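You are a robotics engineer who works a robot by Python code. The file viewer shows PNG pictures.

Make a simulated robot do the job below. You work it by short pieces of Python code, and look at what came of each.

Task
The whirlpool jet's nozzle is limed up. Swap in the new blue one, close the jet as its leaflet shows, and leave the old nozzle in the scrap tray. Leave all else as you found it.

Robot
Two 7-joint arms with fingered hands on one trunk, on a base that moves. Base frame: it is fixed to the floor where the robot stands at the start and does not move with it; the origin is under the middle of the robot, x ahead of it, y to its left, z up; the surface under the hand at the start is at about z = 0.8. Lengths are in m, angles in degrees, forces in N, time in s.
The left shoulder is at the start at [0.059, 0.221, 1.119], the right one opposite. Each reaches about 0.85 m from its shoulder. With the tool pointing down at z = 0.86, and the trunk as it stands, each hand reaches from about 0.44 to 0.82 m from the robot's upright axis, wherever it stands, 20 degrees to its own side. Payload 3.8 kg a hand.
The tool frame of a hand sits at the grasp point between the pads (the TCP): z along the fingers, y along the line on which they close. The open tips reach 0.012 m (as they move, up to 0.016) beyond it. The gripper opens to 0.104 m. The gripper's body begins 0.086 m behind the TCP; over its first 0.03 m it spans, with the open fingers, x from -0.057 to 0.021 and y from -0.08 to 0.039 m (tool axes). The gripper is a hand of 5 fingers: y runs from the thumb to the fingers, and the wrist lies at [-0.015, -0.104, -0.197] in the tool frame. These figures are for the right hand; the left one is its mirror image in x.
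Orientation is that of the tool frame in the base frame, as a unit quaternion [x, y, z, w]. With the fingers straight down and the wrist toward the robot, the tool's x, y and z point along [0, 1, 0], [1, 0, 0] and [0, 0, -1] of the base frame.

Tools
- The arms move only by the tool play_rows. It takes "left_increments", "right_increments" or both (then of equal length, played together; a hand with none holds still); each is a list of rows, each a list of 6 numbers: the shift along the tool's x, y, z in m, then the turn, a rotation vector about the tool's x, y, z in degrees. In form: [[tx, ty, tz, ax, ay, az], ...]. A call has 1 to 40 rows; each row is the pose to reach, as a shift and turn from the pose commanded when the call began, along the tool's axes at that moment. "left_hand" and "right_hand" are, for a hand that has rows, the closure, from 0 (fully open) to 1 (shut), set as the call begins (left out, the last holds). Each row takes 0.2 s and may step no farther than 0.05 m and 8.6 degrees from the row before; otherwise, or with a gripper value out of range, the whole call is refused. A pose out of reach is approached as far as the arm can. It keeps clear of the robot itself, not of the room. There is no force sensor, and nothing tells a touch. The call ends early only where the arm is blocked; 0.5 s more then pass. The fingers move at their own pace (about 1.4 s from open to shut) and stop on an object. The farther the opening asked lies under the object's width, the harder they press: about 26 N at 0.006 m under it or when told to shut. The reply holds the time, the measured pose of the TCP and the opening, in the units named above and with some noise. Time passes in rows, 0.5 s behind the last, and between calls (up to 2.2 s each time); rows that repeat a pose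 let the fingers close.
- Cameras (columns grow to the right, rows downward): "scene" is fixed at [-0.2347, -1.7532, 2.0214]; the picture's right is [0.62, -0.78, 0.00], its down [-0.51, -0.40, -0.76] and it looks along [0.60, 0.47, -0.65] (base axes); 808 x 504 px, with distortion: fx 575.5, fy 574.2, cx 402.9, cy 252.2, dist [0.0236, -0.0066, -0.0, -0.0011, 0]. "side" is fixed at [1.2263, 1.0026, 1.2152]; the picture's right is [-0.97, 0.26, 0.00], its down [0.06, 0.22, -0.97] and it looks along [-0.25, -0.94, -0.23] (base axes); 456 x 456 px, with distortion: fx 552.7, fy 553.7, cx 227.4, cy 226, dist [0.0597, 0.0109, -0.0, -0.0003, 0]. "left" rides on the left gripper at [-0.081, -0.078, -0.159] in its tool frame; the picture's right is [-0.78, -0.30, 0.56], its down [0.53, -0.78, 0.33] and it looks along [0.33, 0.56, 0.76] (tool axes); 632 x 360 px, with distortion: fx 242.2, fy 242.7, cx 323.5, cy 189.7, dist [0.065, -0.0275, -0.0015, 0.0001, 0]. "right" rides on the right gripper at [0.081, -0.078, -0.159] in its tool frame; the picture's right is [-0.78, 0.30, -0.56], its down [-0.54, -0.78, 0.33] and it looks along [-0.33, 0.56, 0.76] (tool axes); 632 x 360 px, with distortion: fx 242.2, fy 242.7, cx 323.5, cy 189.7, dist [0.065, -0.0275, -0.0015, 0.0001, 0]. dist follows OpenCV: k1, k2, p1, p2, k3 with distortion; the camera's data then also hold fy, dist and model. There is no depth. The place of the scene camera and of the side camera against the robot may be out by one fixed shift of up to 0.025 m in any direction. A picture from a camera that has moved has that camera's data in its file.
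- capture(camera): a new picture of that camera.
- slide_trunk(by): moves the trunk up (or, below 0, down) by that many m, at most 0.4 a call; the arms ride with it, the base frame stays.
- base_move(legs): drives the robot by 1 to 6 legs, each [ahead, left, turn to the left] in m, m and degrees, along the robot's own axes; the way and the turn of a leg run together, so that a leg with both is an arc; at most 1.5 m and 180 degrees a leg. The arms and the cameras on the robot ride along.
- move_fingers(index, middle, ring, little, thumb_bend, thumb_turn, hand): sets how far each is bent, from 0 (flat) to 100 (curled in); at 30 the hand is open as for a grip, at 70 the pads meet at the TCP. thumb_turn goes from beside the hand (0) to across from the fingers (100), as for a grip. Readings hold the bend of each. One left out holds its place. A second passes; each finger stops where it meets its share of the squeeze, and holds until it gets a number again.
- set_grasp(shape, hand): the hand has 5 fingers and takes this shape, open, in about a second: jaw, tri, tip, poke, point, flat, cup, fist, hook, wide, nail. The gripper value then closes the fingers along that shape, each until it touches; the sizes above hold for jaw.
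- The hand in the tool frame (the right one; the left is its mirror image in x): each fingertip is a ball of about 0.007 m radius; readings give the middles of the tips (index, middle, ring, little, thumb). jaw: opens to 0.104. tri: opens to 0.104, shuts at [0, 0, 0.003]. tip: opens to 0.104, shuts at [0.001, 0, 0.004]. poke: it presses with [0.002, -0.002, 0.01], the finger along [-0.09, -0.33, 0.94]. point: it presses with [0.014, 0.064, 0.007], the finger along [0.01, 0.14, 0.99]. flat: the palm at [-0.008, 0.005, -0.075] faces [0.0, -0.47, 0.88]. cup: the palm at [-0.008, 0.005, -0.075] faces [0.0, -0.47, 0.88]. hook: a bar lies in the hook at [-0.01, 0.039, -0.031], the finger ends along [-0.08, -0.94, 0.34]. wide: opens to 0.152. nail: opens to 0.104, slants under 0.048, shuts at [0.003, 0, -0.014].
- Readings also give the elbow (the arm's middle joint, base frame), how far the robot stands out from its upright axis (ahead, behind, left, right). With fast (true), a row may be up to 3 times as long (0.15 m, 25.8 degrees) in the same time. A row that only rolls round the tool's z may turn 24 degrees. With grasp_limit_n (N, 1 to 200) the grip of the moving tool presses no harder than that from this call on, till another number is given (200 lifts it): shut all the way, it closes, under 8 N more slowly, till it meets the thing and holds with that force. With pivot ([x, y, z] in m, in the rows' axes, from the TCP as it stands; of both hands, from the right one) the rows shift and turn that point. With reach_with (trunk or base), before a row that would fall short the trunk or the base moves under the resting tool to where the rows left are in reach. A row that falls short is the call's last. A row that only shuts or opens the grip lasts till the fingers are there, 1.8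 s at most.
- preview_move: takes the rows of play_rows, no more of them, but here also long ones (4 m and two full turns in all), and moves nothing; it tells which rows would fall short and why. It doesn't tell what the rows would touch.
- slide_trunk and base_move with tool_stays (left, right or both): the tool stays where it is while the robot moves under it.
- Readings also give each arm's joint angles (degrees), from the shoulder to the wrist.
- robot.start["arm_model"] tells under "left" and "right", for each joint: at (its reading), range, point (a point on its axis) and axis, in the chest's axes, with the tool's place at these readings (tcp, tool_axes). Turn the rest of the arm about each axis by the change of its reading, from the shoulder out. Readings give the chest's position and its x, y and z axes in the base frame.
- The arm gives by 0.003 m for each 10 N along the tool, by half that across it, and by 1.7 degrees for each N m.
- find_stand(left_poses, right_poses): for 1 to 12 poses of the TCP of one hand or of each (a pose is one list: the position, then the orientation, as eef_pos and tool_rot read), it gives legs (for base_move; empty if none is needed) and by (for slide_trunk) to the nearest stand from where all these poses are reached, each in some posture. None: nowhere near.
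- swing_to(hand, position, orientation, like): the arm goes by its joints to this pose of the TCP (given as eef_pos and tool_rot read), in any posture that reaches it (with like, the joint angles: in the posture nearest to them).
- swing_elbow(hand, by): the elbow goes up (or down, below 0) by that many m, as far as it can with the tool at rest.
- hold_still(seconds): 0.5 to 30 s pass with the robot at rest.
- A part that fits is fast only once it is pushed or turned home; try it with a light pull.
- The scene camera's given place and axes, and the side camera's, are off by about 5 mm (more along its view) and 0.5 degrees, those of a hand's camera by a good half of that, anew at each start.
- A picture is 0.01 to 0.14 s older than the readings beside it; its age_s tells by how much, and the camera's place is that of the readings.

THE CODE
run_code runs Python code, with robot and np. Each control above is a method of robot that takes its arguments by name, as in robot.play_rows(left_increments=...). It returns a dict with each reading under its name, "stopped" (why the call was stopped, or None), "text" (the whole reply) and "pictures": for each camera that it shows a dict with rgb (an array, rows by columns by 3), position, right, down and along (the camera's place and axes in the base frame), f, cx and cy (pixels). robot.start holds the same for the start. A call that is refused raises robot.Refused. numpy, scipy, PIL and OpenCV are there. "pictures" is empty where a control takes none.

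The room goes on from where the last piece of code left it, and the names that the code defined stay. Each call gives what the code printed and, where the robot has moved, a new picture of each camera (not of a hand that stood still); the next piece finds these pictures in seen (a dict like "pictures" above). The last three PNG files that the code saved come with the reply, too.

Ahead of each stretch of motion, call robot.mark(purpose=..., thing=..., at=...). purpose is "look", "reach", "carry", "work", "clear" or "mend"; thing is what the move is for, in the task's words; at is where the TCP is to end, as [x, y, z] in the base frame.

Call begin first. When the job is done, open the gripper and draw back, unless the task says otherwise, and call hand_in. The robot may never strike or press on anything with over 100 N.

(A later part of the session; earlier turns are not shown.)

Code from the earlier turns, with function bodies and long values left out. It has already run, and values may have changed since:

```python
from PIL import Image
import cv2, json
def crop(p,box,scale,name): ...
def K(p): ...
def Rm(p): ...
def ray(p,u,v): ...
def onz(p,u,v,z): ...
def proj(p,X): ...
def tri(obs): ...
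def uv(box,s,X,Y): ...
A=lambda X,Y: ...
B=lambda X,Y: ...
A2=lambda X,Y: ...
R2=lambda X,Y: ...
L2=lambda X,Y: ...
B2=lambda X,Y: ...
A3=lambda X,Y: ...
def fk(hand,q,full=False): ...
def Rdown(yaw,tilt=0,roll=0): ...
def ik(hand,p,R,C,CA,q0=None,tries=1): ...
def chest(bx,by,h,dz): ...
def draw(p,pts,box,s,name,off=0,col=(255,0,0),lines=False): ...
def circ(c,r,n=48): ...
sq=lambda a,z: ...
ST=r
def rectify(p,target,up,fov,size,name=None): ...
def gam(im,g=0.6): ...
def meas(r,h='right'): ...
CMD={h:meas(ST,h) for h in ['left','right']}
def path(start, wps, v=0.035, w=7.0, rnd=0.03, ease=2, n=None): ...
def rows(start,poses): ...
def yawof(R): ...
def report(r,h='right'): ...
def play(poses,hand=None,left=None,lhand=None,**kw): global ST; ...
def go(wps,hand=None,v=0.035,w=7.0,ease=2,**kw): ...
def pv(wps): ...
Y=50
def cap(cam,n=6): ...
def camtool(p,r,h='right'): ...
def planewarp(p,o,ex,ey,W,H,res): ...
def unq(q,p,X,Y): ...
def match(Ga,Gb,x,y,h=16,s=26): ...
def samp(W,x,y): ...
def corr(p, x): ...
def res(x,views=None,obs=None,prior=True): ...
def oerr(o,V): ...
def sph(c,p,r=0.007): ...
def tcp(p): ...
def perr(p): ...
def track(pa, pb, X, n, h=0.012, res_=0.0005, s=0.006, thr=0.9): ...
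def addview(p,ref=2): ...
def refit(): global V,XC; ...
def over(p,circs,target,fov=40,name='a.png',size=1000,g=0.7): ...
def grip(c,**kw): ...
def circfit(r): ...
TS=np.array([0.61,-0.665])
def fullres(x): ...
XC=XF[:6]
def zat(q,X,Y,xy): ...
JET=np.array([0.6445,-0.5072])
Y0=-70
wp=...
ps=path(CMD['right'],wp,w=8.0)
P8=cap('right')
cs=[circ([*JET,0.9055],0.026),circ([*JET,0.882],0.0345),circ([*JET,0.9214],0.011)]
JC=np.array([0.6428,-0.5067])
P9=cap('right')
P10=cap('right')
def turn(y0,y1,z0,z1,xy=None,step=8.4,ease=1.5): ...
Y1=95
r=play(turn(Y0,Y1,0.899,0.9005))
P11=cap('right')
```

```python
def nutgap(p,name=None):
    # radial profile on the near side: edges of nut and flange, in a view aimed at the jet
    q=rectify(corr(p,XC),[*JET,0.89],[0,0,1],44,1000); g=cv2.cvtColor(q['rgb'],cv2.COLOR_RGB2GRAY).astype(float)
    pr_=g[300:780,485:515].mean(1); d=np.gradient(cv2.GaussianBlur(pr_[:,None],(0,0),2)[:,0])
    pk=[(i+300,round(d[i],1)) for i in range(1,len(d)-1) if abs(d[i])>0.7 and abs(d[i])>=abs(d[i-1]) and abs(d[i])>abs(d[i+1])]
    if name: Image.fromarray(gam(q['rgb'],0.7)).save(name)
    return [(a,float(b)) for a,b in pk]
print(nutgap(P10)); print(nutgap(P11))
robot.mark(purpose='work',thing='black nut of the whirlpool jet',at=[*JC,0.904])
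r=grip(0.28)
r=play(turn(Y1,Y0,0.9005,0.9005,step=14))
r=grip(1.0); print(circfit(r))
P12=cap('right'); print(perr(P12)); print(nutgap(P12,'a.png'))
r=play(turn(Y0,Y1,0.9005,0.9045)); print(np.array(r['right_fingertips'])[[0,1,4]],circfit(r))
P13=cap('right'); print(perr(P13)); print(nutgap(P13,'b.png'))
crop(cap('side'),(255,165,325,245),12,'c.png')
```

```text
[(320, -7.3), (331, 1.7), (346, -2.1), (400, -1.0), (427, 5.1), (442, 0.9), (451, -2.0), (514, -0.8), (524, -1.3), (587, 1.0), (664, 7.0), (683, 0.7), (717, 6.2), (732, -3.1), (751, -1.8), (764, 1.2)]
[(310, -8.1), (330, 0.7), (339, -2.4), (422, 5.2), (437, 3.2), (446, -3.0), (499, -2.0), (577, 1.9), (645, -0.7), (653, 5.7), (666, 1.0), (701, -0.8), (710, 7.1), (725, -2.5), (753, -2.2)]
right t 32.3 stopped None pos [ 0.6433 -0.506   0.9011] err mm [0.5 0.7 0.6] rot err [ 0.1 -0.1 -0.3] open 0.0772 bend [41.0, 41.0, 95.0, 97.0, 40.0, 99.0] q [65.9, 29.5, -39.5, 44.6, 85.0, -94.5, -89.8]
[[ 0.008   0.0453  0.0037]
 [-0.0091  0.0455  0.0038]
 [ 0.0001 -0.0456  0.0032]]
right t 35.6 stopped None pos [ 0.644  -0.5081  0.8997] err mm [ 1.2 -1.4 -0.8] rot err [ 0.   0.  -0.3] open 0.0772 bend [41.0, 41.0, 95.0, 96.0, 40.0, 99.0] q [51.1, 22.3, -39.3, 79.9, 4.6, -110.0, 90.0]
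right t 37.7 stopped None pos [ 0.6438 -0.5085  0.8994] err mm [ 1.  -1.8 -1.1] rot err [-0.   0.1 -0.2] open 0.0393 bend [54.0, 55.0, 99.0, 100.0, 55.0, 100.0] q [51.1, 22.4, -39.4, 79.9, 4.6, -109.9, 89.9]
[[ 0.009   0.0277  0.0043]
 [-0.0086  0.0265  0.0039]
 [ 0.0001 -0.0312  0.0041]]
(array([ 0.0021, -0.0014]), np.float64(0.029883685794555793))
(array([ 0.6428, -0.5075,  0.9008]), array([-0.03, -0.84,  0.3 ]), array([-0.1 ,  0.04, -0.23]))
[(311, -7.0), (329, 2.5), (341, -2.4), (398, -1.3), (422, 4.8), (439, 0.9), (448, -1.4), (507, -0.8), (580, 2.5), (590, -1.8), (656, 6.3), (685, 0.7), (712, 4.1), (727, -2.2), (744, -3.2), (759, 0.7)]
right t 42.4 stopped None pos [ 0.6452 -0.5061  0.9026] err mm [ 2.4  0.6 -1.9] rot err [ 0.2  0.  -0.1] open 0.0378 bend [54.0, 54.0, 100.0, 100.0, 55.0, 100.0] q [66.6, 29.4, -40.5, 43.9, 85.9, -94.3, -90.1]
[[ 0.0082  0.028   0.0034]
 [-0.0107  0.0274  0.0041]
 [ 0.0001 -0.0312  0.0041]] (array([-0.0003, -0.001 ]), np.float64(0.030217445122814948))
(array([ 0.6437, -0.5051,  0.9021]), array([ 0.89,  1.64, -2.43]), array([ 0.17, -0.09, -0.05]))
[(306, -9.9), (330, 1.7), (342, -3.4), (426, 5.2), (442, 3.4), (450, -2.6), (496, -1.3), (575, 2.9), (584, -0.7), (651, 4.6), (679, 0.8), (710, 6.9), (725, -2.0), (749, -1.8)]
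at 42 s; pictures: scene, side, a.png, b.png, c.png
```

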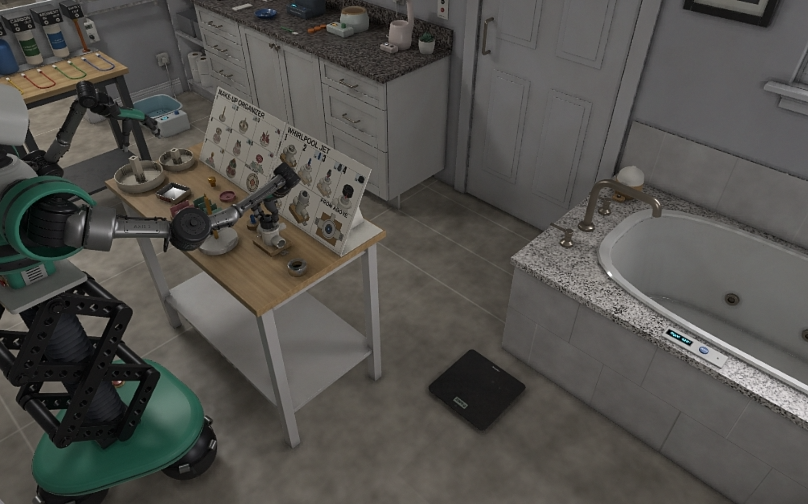

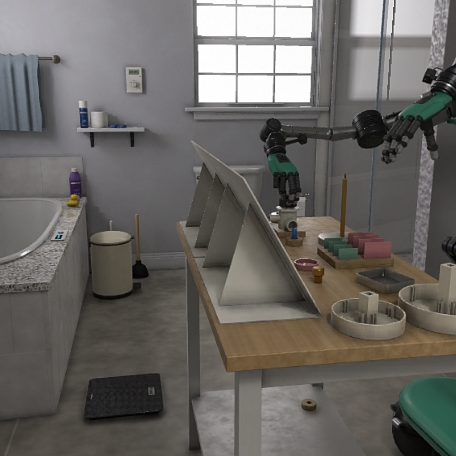

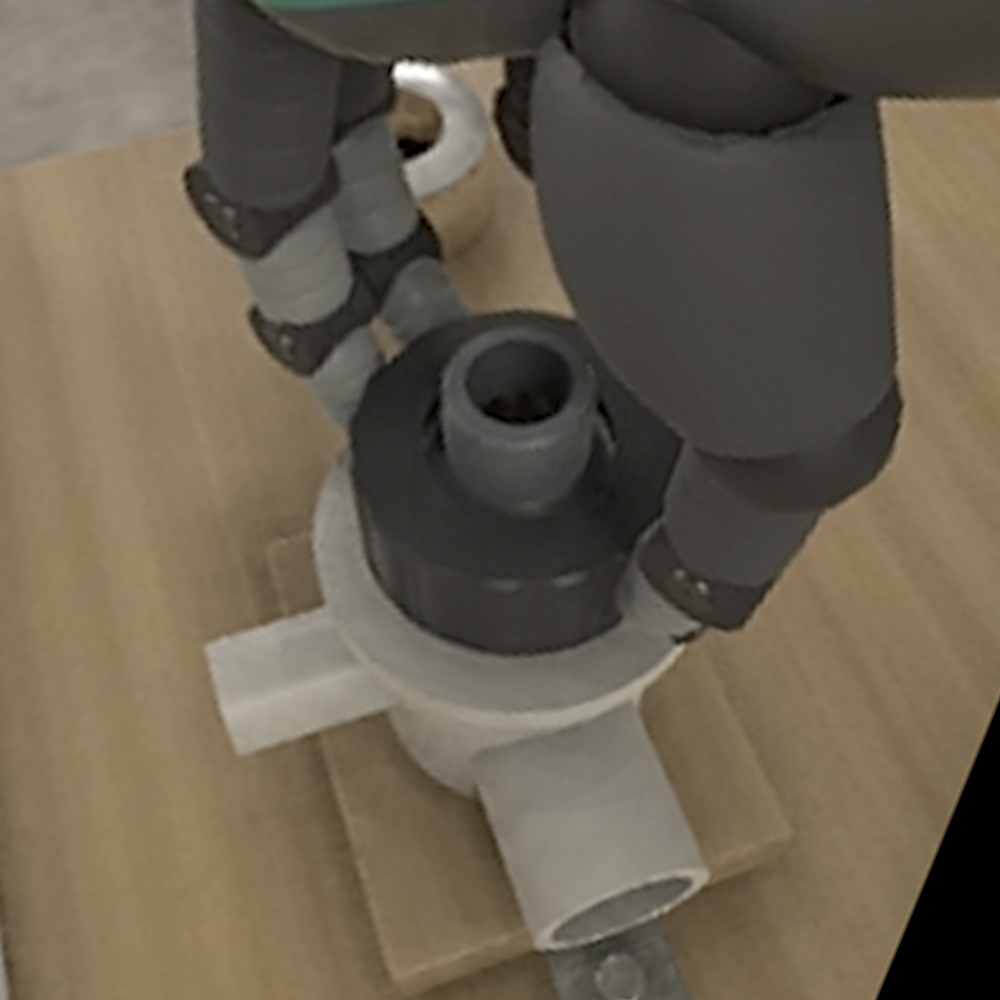

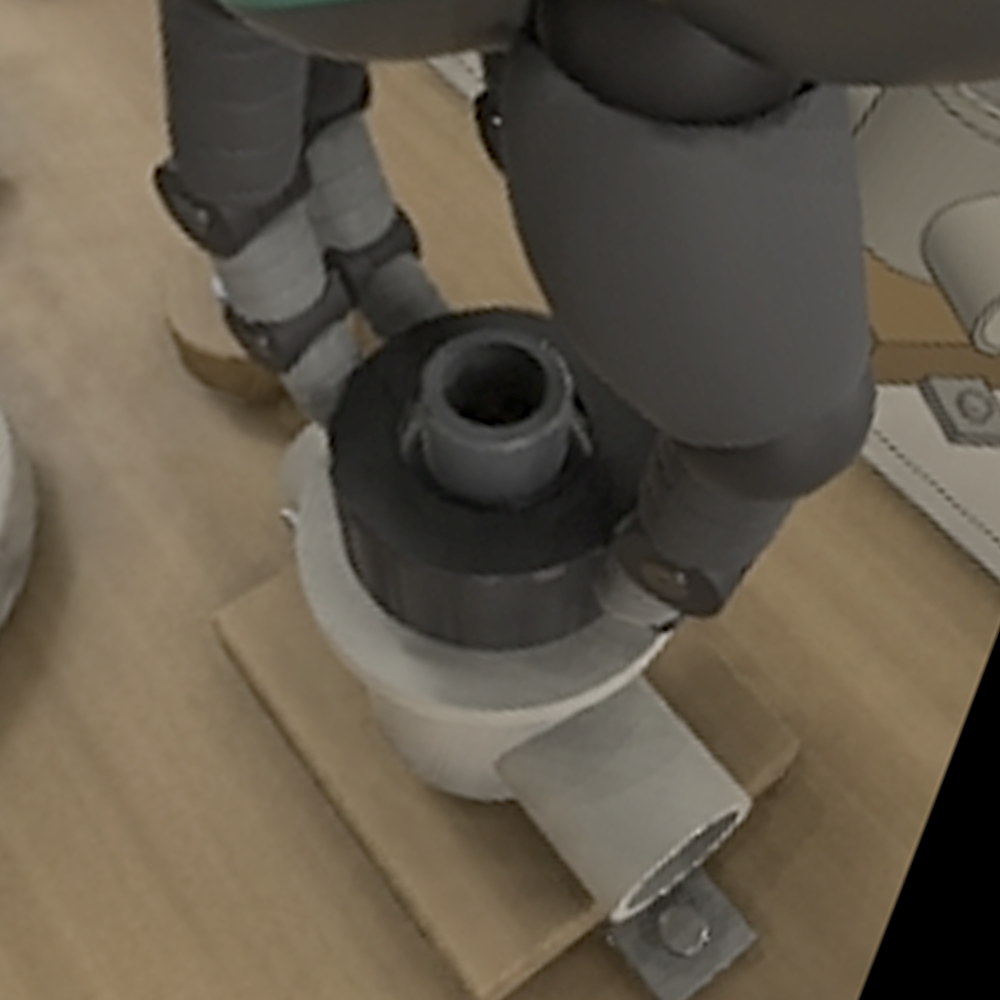

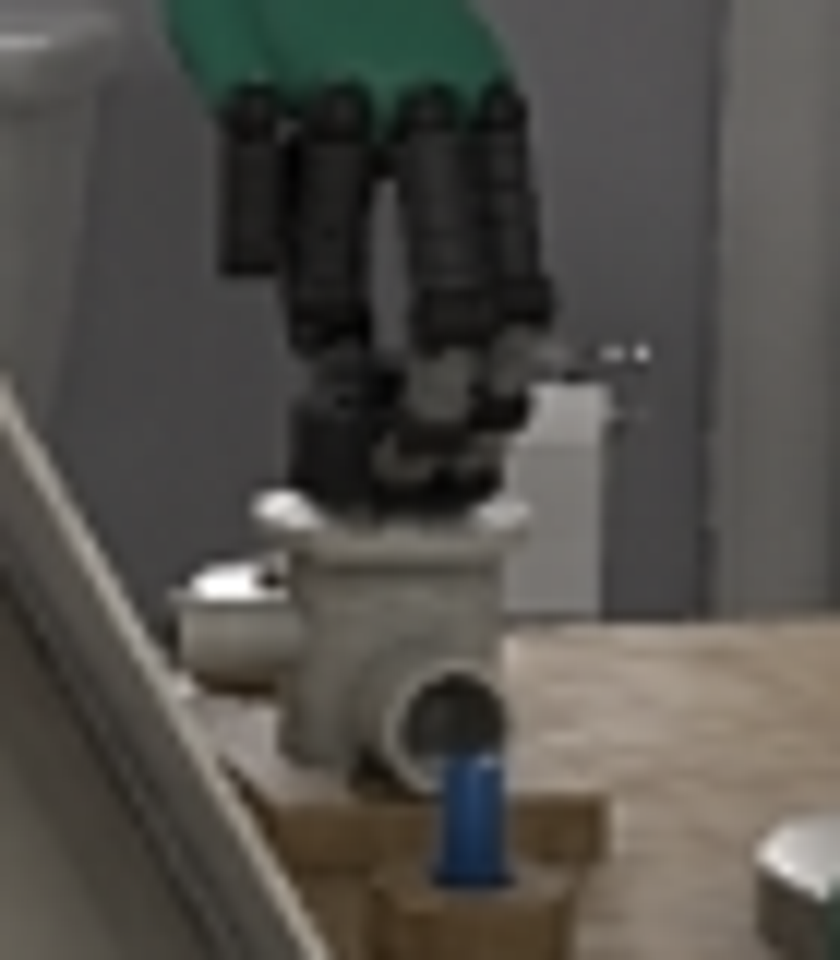

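```python
def stroke_off(z0,z1):
    robot.mark(purpose='work',thing='black nut of the whirlpool jet',at=[*JC,z1])
    grip(0.28)
    play(turn(Y1,Y0,CMD['right'][0][2],z0,step=14))
    r=grip(1.0); print(circfit(r))
    p=cap('right'); print(perr(p)); print(nutgap(p))
    r=play(turn(Y0,Y1,z0,z1)); print(circfit(r))
    p=cap('right'); print(perr(p)); print(nutgap(p,'b.png'))
    crop(cap('side'),(255,165,325,245),12,'c.png'); return p
P14=stroke_off(0.9015,0.9058)
```

```text
right t 44.0 stopped None pos [ 0.6429 -0.5074  0.9032] err mm [ 0.1 -0.7 -1.3] rot err [-0.1  0.2 -0.2] open 0.0763 bend [41.0, 41.0, 95.0, 98.0, 41.0, 99.0] q [66.8, 29.5, -40.5, 44.1, 85.7, -94.7, -89.6]
[[ 0.0092  0.0453  0.0038]
 [-0.0089  0.0448  0.0041]
 [ 0.0009 -0.0457  0.0026]]
right t 47.3 stopped None pos [ 0.6452 -0.5071  0.9002] err mm [ 2.4 -0.4 -1.3] rot err [ 0.1  0.  -0.2] open 0.0763 bend [41.0, 41.0, 95.0, 96.0, 41.0, 99.0] q [51.4, 22.7, -39.8, 79.7, 5.5, -109.8, 90.3]
right t 49.0 stopped None pos [ 0.645  -0.5067  0.8999] err mm [ 2.2  0.  -1.6] rot err [ 0.2  0.2 -0.2] open 0.0439 bend [54.0, 54.0, 97.0, 98.0, 53.0, 100.0] q [51.4, 22.7, -39.9, 79.7, 5.5, -109.8, 90.2]
[[ 0.0095  0.0285  0.0041]
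 [-0.0094  0.0285  0.0043]
 [ 0.     -0.0311  0.0023]]
(array([ 0.0001, -0.0006]), np.float64(0.03054920199145201))
(array([ 0.6442, -0.5066,  0.9005]), array([ 1.36,  0.09, -0.96]), array([ 0.17,  0.05, -0.22]))
[(306, 0.8), (315, -7.4), (340, 1.5), (353, -2.2), (410, -1.0), (435, 4.4), (451, 1.0), (459, -1.4), (512, -1.1), (585, 1.1), (662, 6.2), (678, 0.8), (696, 0.7), (722, 3.6), (737, -2.1), (753, -3.1), (769, 0.9)]
right t 53.7 stopped None pos [ 0.6459 -0.5048  0.9025] err mm [ 3.1  1.9 -3.3] rot err [ 0.1 -0.2 -0.3] open 0.0387 bend [54.0, 54.0, 100.0, 100.0, 55.0, 100.0] q [66.9, 29.8, -41.7, 44.1, 86.9, -93.9, -89.8]
(array([ 0.0001, -0.0007]), np.float64(0.03065910446548348))
(array([ 0.6448, -0.5058,  0.9037]), array([ 2.01,  0.92, -2.14]), array([ 0.19, -0.14, -0.18]))
[(302, -1.3), (307, 0.8), (327, 1.9), (340, -2.8), (363, -1.0), (424, 6.4), (439, 2.4), (448, -2.2), (488, -2.3), (567, 2.7), (577, -1.2), (644, 5.2), (672, 1.0), (706, 5.6), (720, -2.0), (747, -1.6), (751, -1.6)]
at 54 s; pictures: scene, side, b.png, c.png
```

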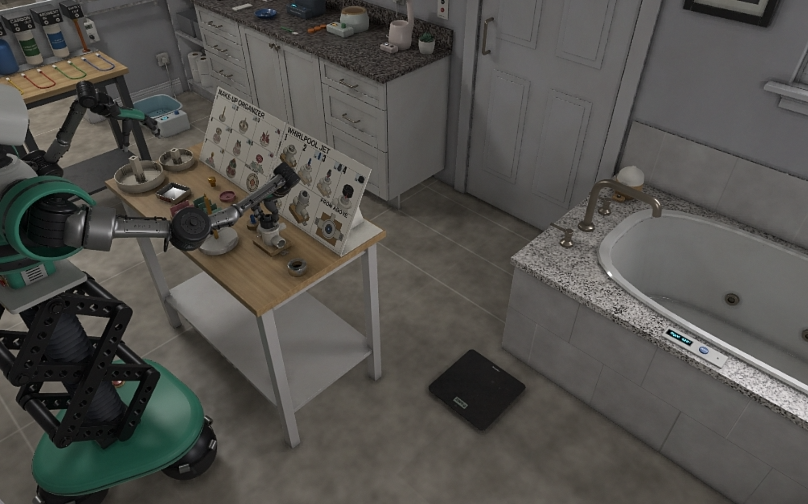

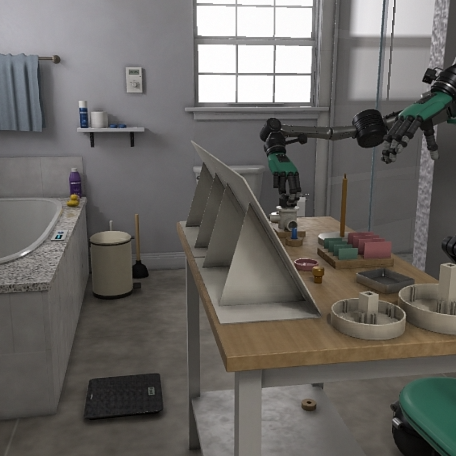

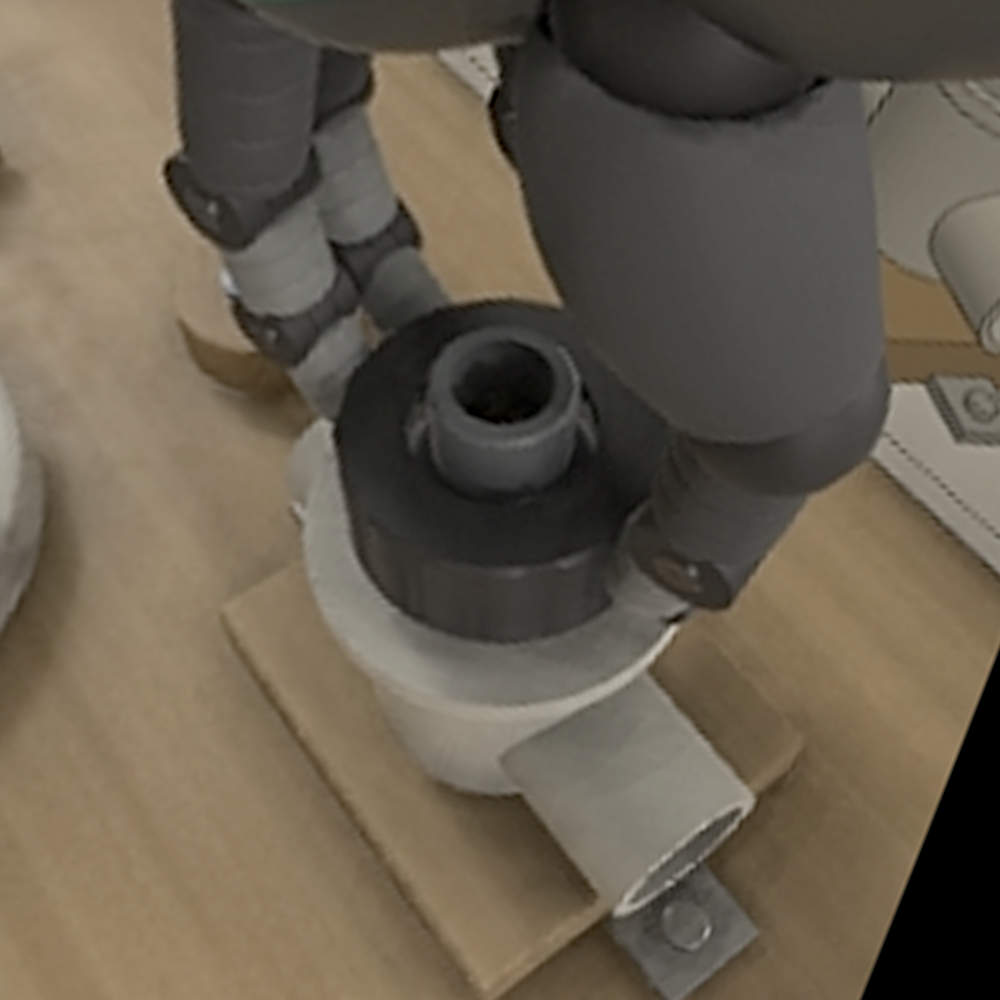

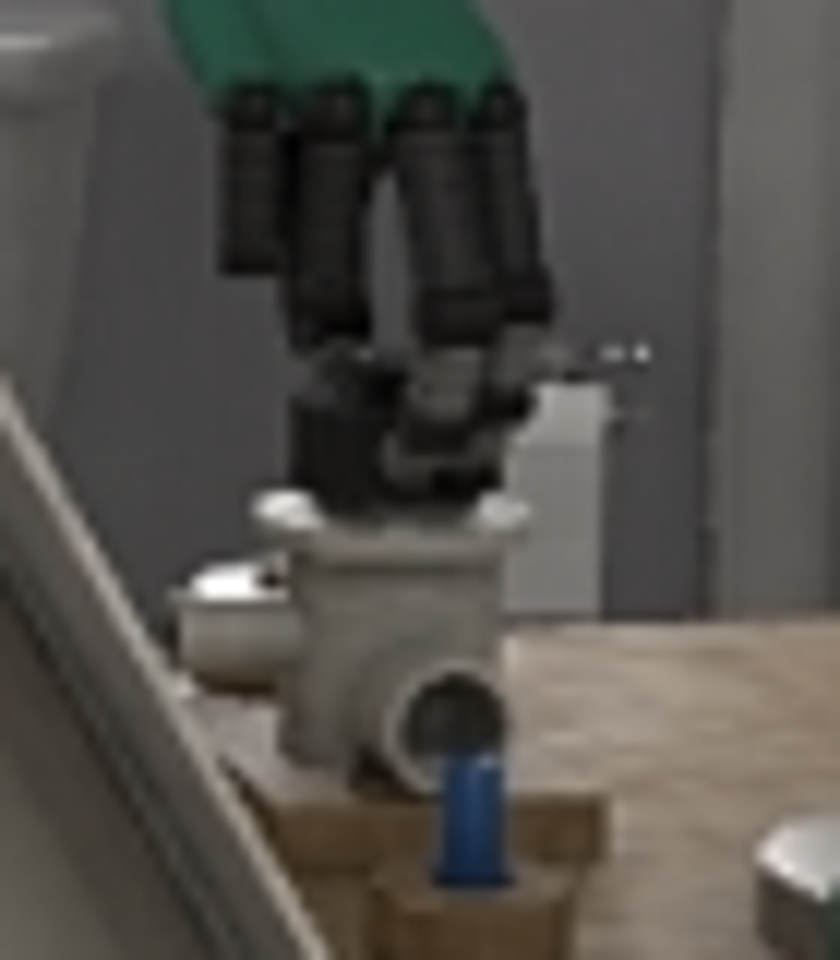

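```python
P15=stroke_off(0.9028,0.907)
```

```text
right t 55.4 stopped None pos [ 0.6442 -0.5066  0.9054] err mm [ 1.4  0.1 -0.4] rot err [ 0.1 -0.2 -0.3] open 0.0763 bend [41.0, 41.0, 96.0, 96.0, 41.0, 99.0] q [67.1, 29.9, -41.6, 44.1, 86.9, -94.3, -89.8]
[[ 0.0092  0.0439  0.0039]
 [-0.0085  0.0448  0.0045]
 [-0.0006 -0.0465  0.0033]]
right t 58.6 stopped None pos [ 0.6446 -0.5081  0.9038] err mm [ 1.8 -1.4  1. ] rot err [0.2 0.2 0. ] open 0.0761 bend [41.0, 41.0, 95.0, 96.0, 41.0, 99.0] q [52.6, 23.9, -41.7, 79.9, 7.9, -109.8, 91.3]
right t 60.3 stopped None pos [ 0.6445 -0.5099  0.9022] err mm [ 1.7 -3.2 -0.6] rot err [0.1 0.1 0. ] open 0.0472 bend [53.0, 53.0, 95.0, 96.0, 49.0, 100.0] q [52.7, 23.9, -41.8, 79.8, 7.8, -109.7, 91.3]
[[ 0.0093  0.0282  0.0049]
 [-0.0087  0.0304  0.0028]
 [ 0.0001 -0.0354  0.0028]]
(array([-0.0036, -0.0024]), np.float64(0.03320098345750555))
(array([ 0.644 , -0.5084,  0.9023]), array([ 1.22, -1.67, -0.51]), array([ 0.14,  0.16, -0.01]))
[(304, -6.5), (333, 2.8), (348, -2.8), (404, -1.0), (429, 5.4), (443, 1.3), (453, -1.7), (481, -0.7), (496, -1.1), (573, 1.2), (649, 5.5), (680, 0.9), (712, 3.6), (726, -2.7), (743, -2.9), (757, 1.1)]
right t 65.0 stopped None pos [ 0.6444 -0.5052  0.905 ] err mm [ 1.6  1.5 -2. ] rot err [ 0.2 -0.1 -0.2] open 0.0381 bend [54.0, 55.0, 100.0, 100.0, 55.0, 100.0] q [67.2, 29.8, -42.1, 43.8, 87.5, -93.9, -89.9]
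(array([-0.0008, -0.0015]), np.float64(0.030002785284253364))
(array([ 0.6439, -0.5044,  0.9064]), array([ 1.11,  2.29, -0.62]), array([ 0.44, -0.02, -0.19]))
[(319, 1.7), (333, -2.9), (416, 6.1), (431, 2.2), (440, -2.6), (475, -2.3), (553, 1.8), (630, 5.2), (662, 0.9), (696, 6.2), (709, -1.7), (741, -1.6)]
at 65 s; pictures: scene, side, b.png, c.png
```

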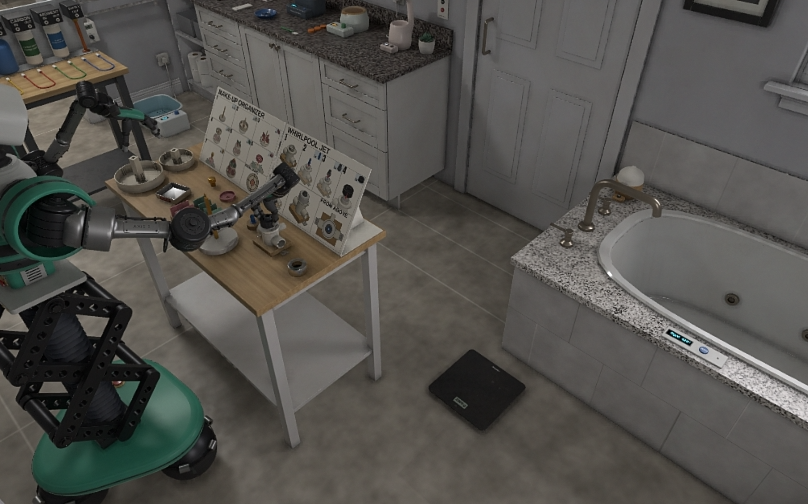

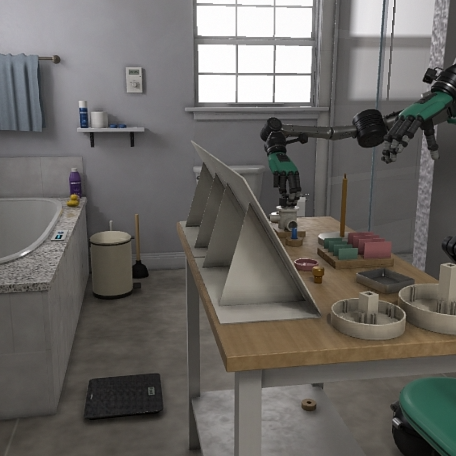

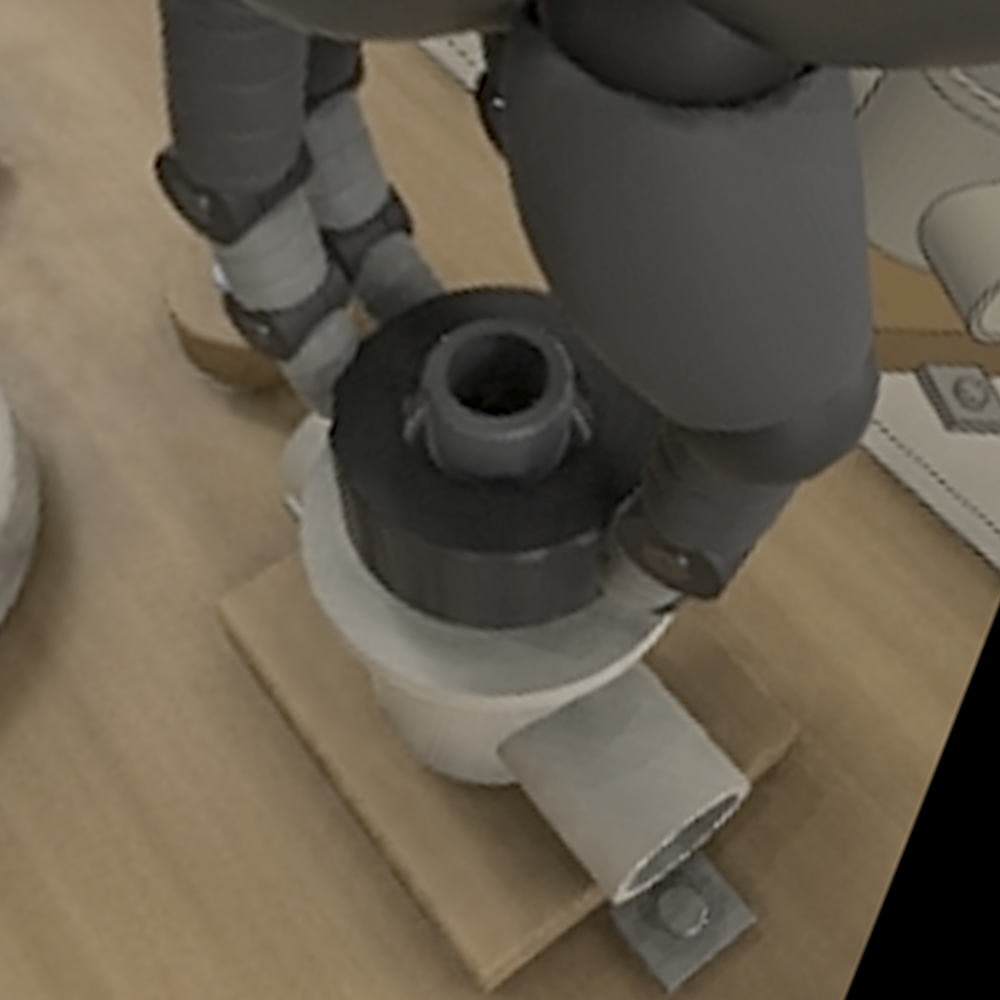

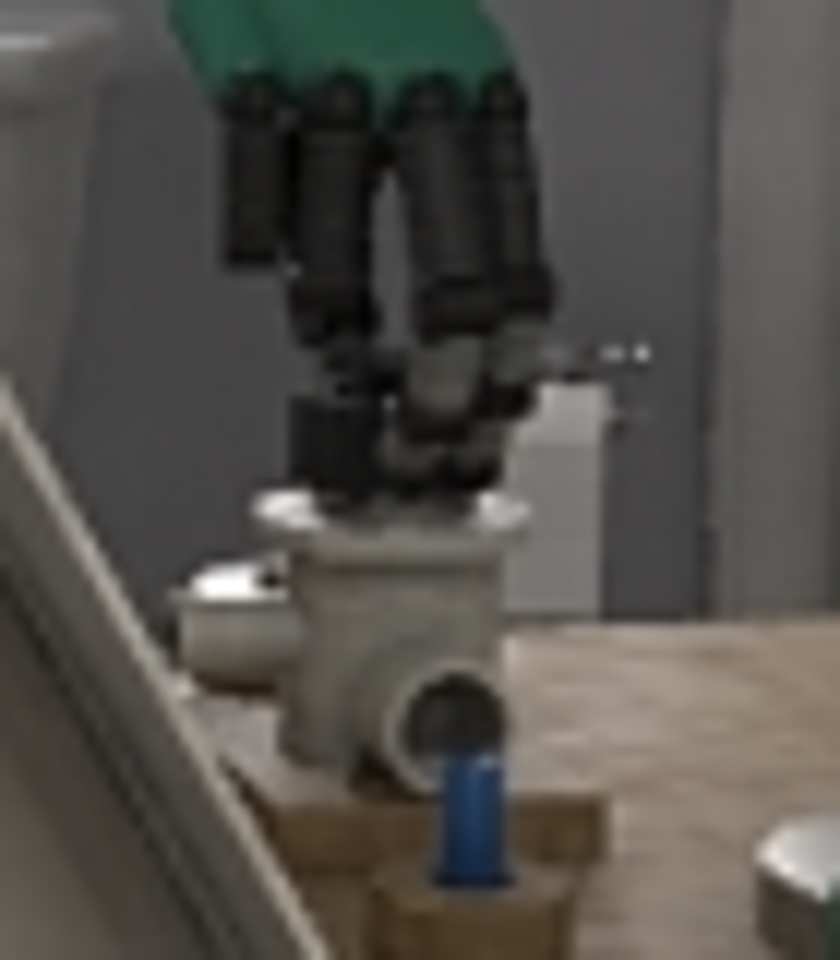

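```python
P16=stroke_off(0.904,0.9084)
```

```text
right t 66.6 stopped None pos [ 0.6447 -0.5061  0.9066] err mm [ 1.9  0.6 -0.4] rot err [ 0.2  0.  -0.2] open 0.0743 bend [41.0, 41.0, 95.0, 96.0, 42.0, 99.0] q [67.5, 29.8, -42.1, 43.5, 87.3, -94.2, -89.9]
[[ 0.0084  0.0438  0.004 ]
 [-0.0091  0.045   0.0042]
 [ 0.0001 -0.0458  0.0032]]
right t 69.8 stopped None pos [ 0.6449 -0.5067  0.9018] err mm [ 2.1  0.  -2.2] rot err [ 0.1 -0.1 -0.4] open 0.0743 bend [41.0, 41.0, 95.0, 96.0, 42.0, 99.0] q [53.5, 24.6, -43.3, 80.1, 9.3, -110.0, 92.8]
right t 71.9 stopped None pos [ 0.6448 -0.5067  0.9017] err mm [ 2.   0.  -2.3] rot err [ 0.1  0.  -0.3] open 0.0398 bend [53.0, 54.0, 99.0, 100.0, 55.0, 100.0] q [53.5, 24.6, -43.3, 80.1, 9.4, -110.0, 92.6]
[[ 0.0079  0.029   0.0036]
 [-0.0091  0.0282  0.0035]
 [-0.001  -0.0301  0.0027]]
(array([ 0.0008, -0.0001]), np.float64(0.030007427391233136))
(array([ 0.6434, -0.5051,  0.9031]), array([ 0.63,  1.55, -0.89]), array([ 0.14, -0.04, -0.15]))
[(309, -5.4), (345, 2.3), (359, -2.4), (415, -1.3), (439, 4.7), (462, -2.0), (502, -1.3), (578, 2.1), (588, -1.8), (654, 6.0), (677, 0.8), (684, 0.7), (691, 0.7), (721, 3.4), (735, -2.6), (751, -3.1), (762, 0.7)]
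right t 76.7 stopped None pos [ 0.6449 -0.5059  0.9057] err mm [ 2.1  0.8 -2.7] rot err [0.3 0.  0.2] open 0.0389 bend [53.0, 54.0, 100.0, 100.0, 58.0, 100.0] q [67.8, 30.2, -43.2, 43.7, 88.5, -94.0, -90.1]
(array([ 0.0027, -0.0001]), np.float64(0.030256530281566916))
(array([ 0.6433, -0.5056,  0.907 ]), array([ 0.47,  1.11, -1.41]), array([0.57, 0.13, 0.08]))
[(327, 1.7), (341, -2.4), (423, 6.0), (438, 2.7), (446, -3.4), (476, -2.0), (555, 2.4), (564, -0.9), (631, 4.5), (642, 1.4), (661, 1.1), (700, 6.3), (714, -1.9), (738, -2.0)]
at 77 s; pictures: scene, side, b.png, c.png
```

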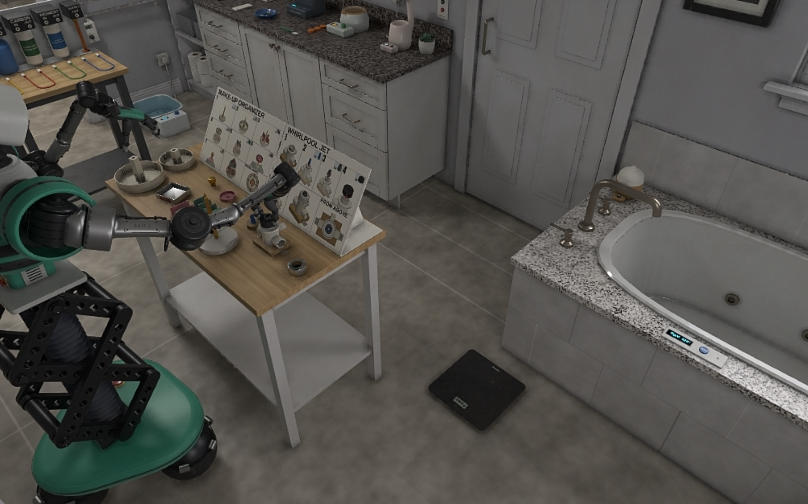

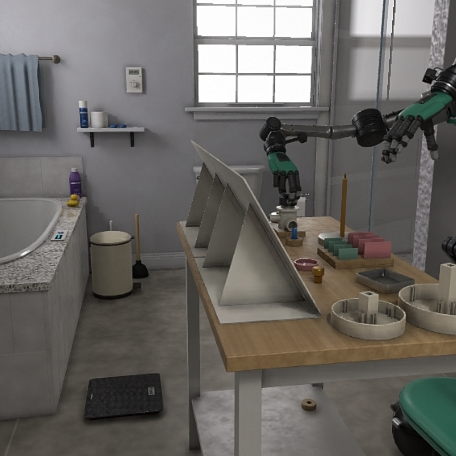

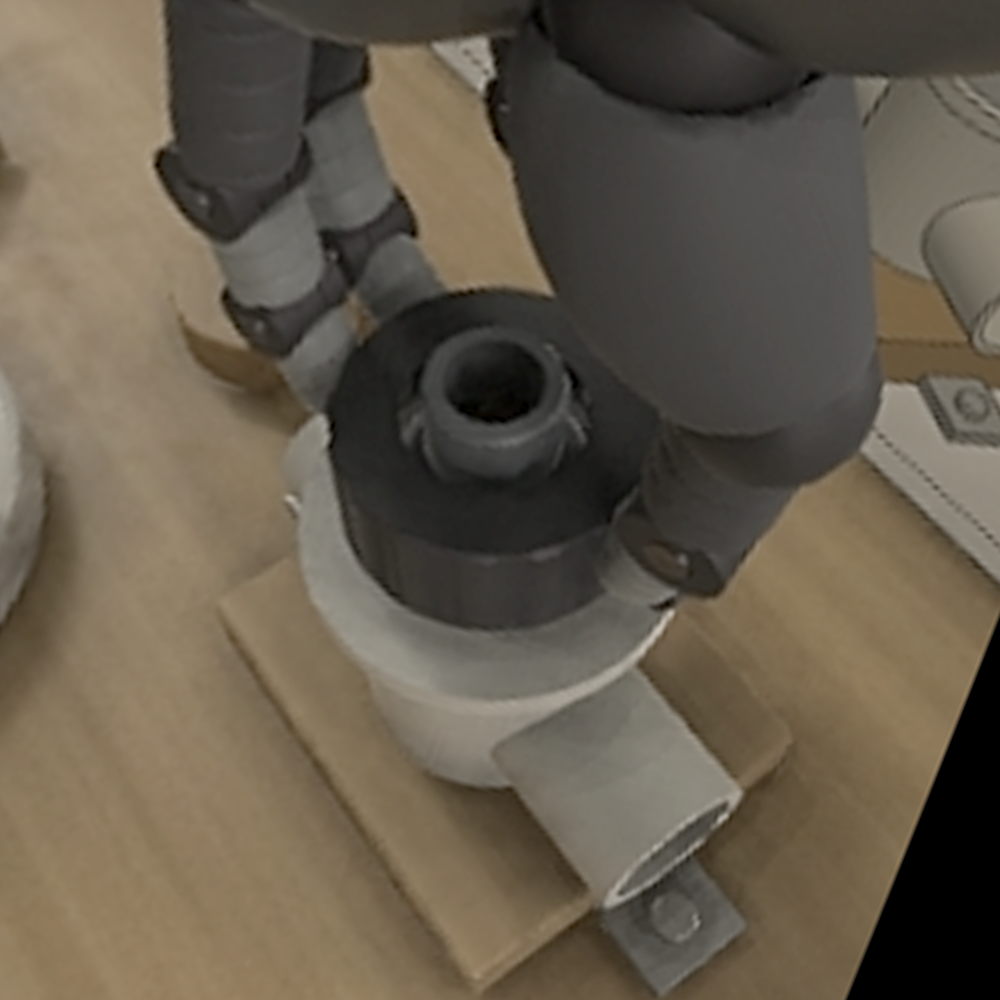

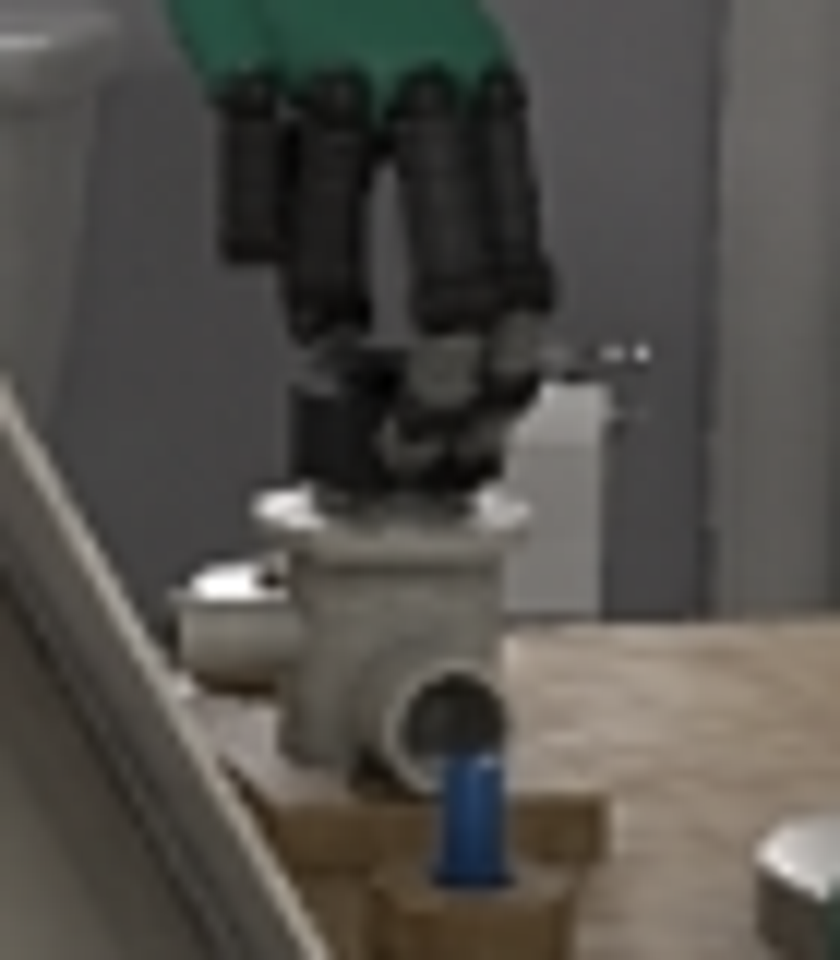

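```python
P17=stroke_off(0.9054,0.9105)
```

```text
right t 78.4 stopped None pos [ 0.6442 -0.5075  0.908 ] err mm [ 1.4 -0.8 -0.4] rot err [ 0.2  0.1 -0.1] open 0.075 bend [41.0, 41.0, 96.0, 97.0, 42.0, 99.0] q [68.0, 30.3, -43.2, 43.9, 88.4, -94.2, -89.7]
[[ 0.0088  0.0446  0.0039]
 [-0.009   0.0451  0.0036]
 [-0.0005 -0.0457  0.0028]]
right t 81.6 stopped None pos [ 0.6446 -0.5073  0.905 ] err mm [ 1.8 -0.6 -0.4] rot err [-0.2 -0.2  0. ] open 0.0743 bend [41.0, 41.0, 95.0, 96.0, 42.0, 99.0] q [54.1, 25.4, -44.4, 80.5, 10.4, -109.9, 93.0]
right t 83.3 stopped None pos [ 0.6451 -0.5072  0.9051] err mm [ 2.3 -0.5 -0.3] rot err [-0.   0.1 -0.2] open 0.0447 bend [54.0, 54.0, 95.0, 96.0, 50.0, 100.0] q [54.2, 25.4, -44.2, 80.3, 10.5, -110.1, 92.9]
[[ 0.009   0.0281  0.0046]
 [-0.0089  0.0273  0.0044]
 [-0.0007 -0.0337  0.0025]]
(array([ 0.0014, -0.0024]), np.float64(0.03140248909416954))
(array([ 0.6438, -0.5075,  0.9047]), array([ 0.95, -0.78, -0.66]), array([ 0.01,  0.06, -0.2 ]))
[(305, -6.1), (347, 3.2), (360, -3.2), (417, -1.1), (440, 4.4), (466, -1.7), (500, -1.2), (512, 0.7), (576, 0.8), (650, 5.6), (681, 0.9), (720, 4.4), (736, -2.4), (750, -2.4)]
right t 88.0 stopped None pos [ 0.6432 -0.5065  0.91  ] err mm [ 0.4  0.2 -0.5] rot err [ 0.1  0.1 -0.2] open 0.0386 bend [55.0, 56.0, 100.0, 100.0, 55.0, 100.0] q [68.2, 30.9, -44.4, 44.5, 89.6, -93.8, -89.2]
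(array([ 0.0017, -0.003 ]), np.float64(0.030725069251160406))
(array([ 0.6426, -0.5056,  0.911 ]), array([-0.22,  1.11,  0.52]), array([ 0.2 ,  0.14, -0.14]))
[(333, 1.5), (345, -2.7), (428, 4.8), (443, 2.6), (452, -3.1), (466, -1.8), (497, -0.9), (505, 1.0), (568, 2.8), (577, -0.9), (639, 4.2), (668, 1.1), (694, 5.1), (707, -1.9), (730, -1.7), (758, -0.8), (776, -6.6)]
at 88 s; pictures: scene, right, side, b.png, c.png
```

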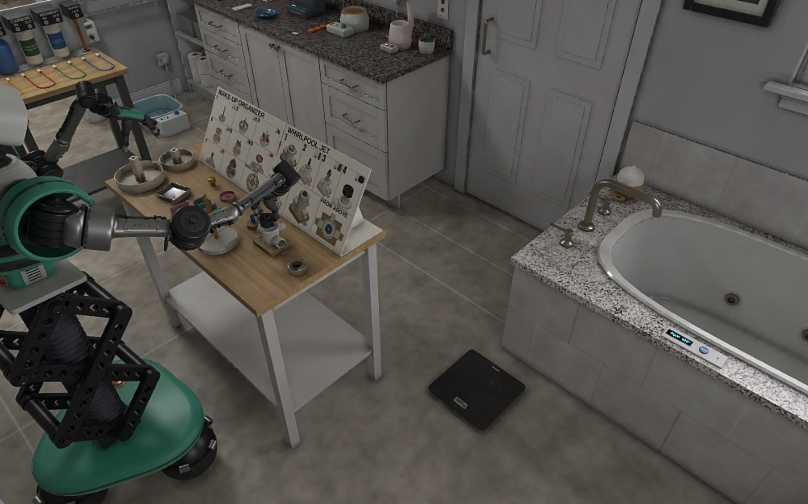

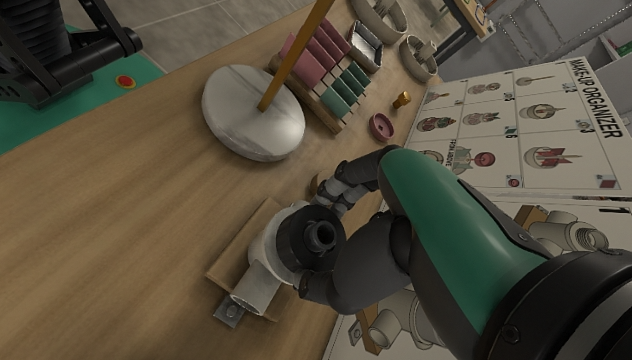

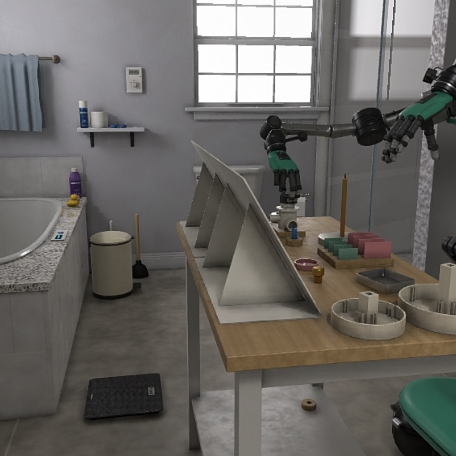

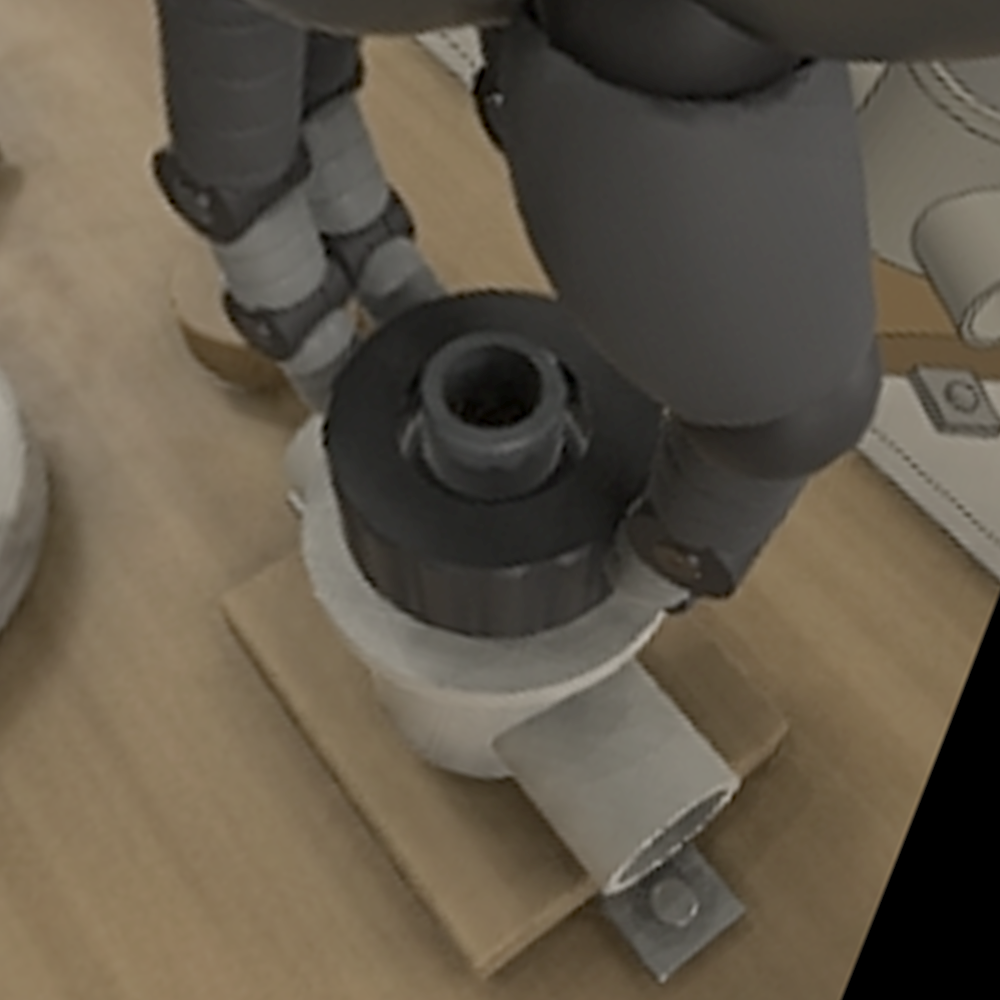

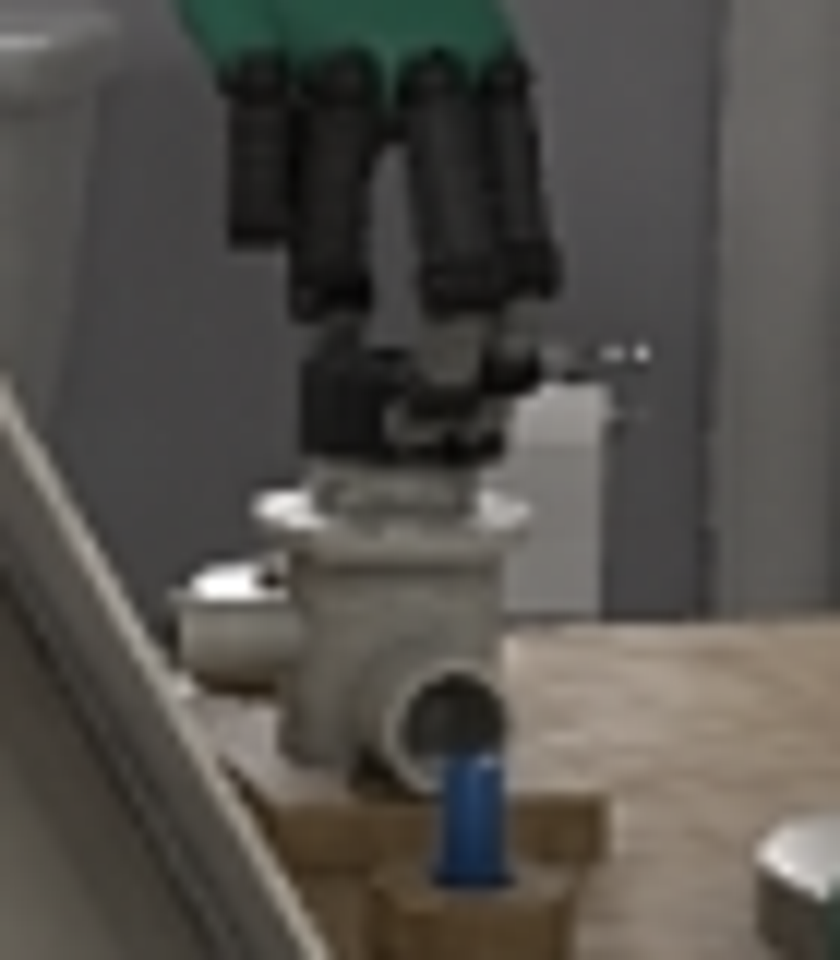

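```python
def big(p,target,fov=24,name='a.png',g=0.55,size=1100,circs=(),lo=0,hi=255):
    q=rectify(corr(p,XC),target,[0,0,1],fov,size); im=np.clip((q['rgb'].astype(float)-lo)/(hi-lo),0,1)*255; q['rgb']=gam(im,g)
    draw(q,circs,(0,0,size,size),1,name); return q
P17=cap('right',12)
q17=big(P17,[*JET,0.90],26,'a.png',g=0.7,hi=130)
q16=big(P16,[*JET,0.90],26,'b.png',g=0.7,hi=130)
s=cap('scene',10); crop(gam(s['rgb']),(245,200,295,250),20,'c.png')
print(ST['right_fingertips'])
```

```text
[[0.0092, 0.0268, 0.0045], [-0.0093, 0.0257, 0.0037], [-0.0261, -0.0044, -0.0648], [-0.0366, -0.0054, -0.0706], [-0.001, -0.0336, 0.0029]]
at 88 s; pictures: a.png, b.png, c.png
```

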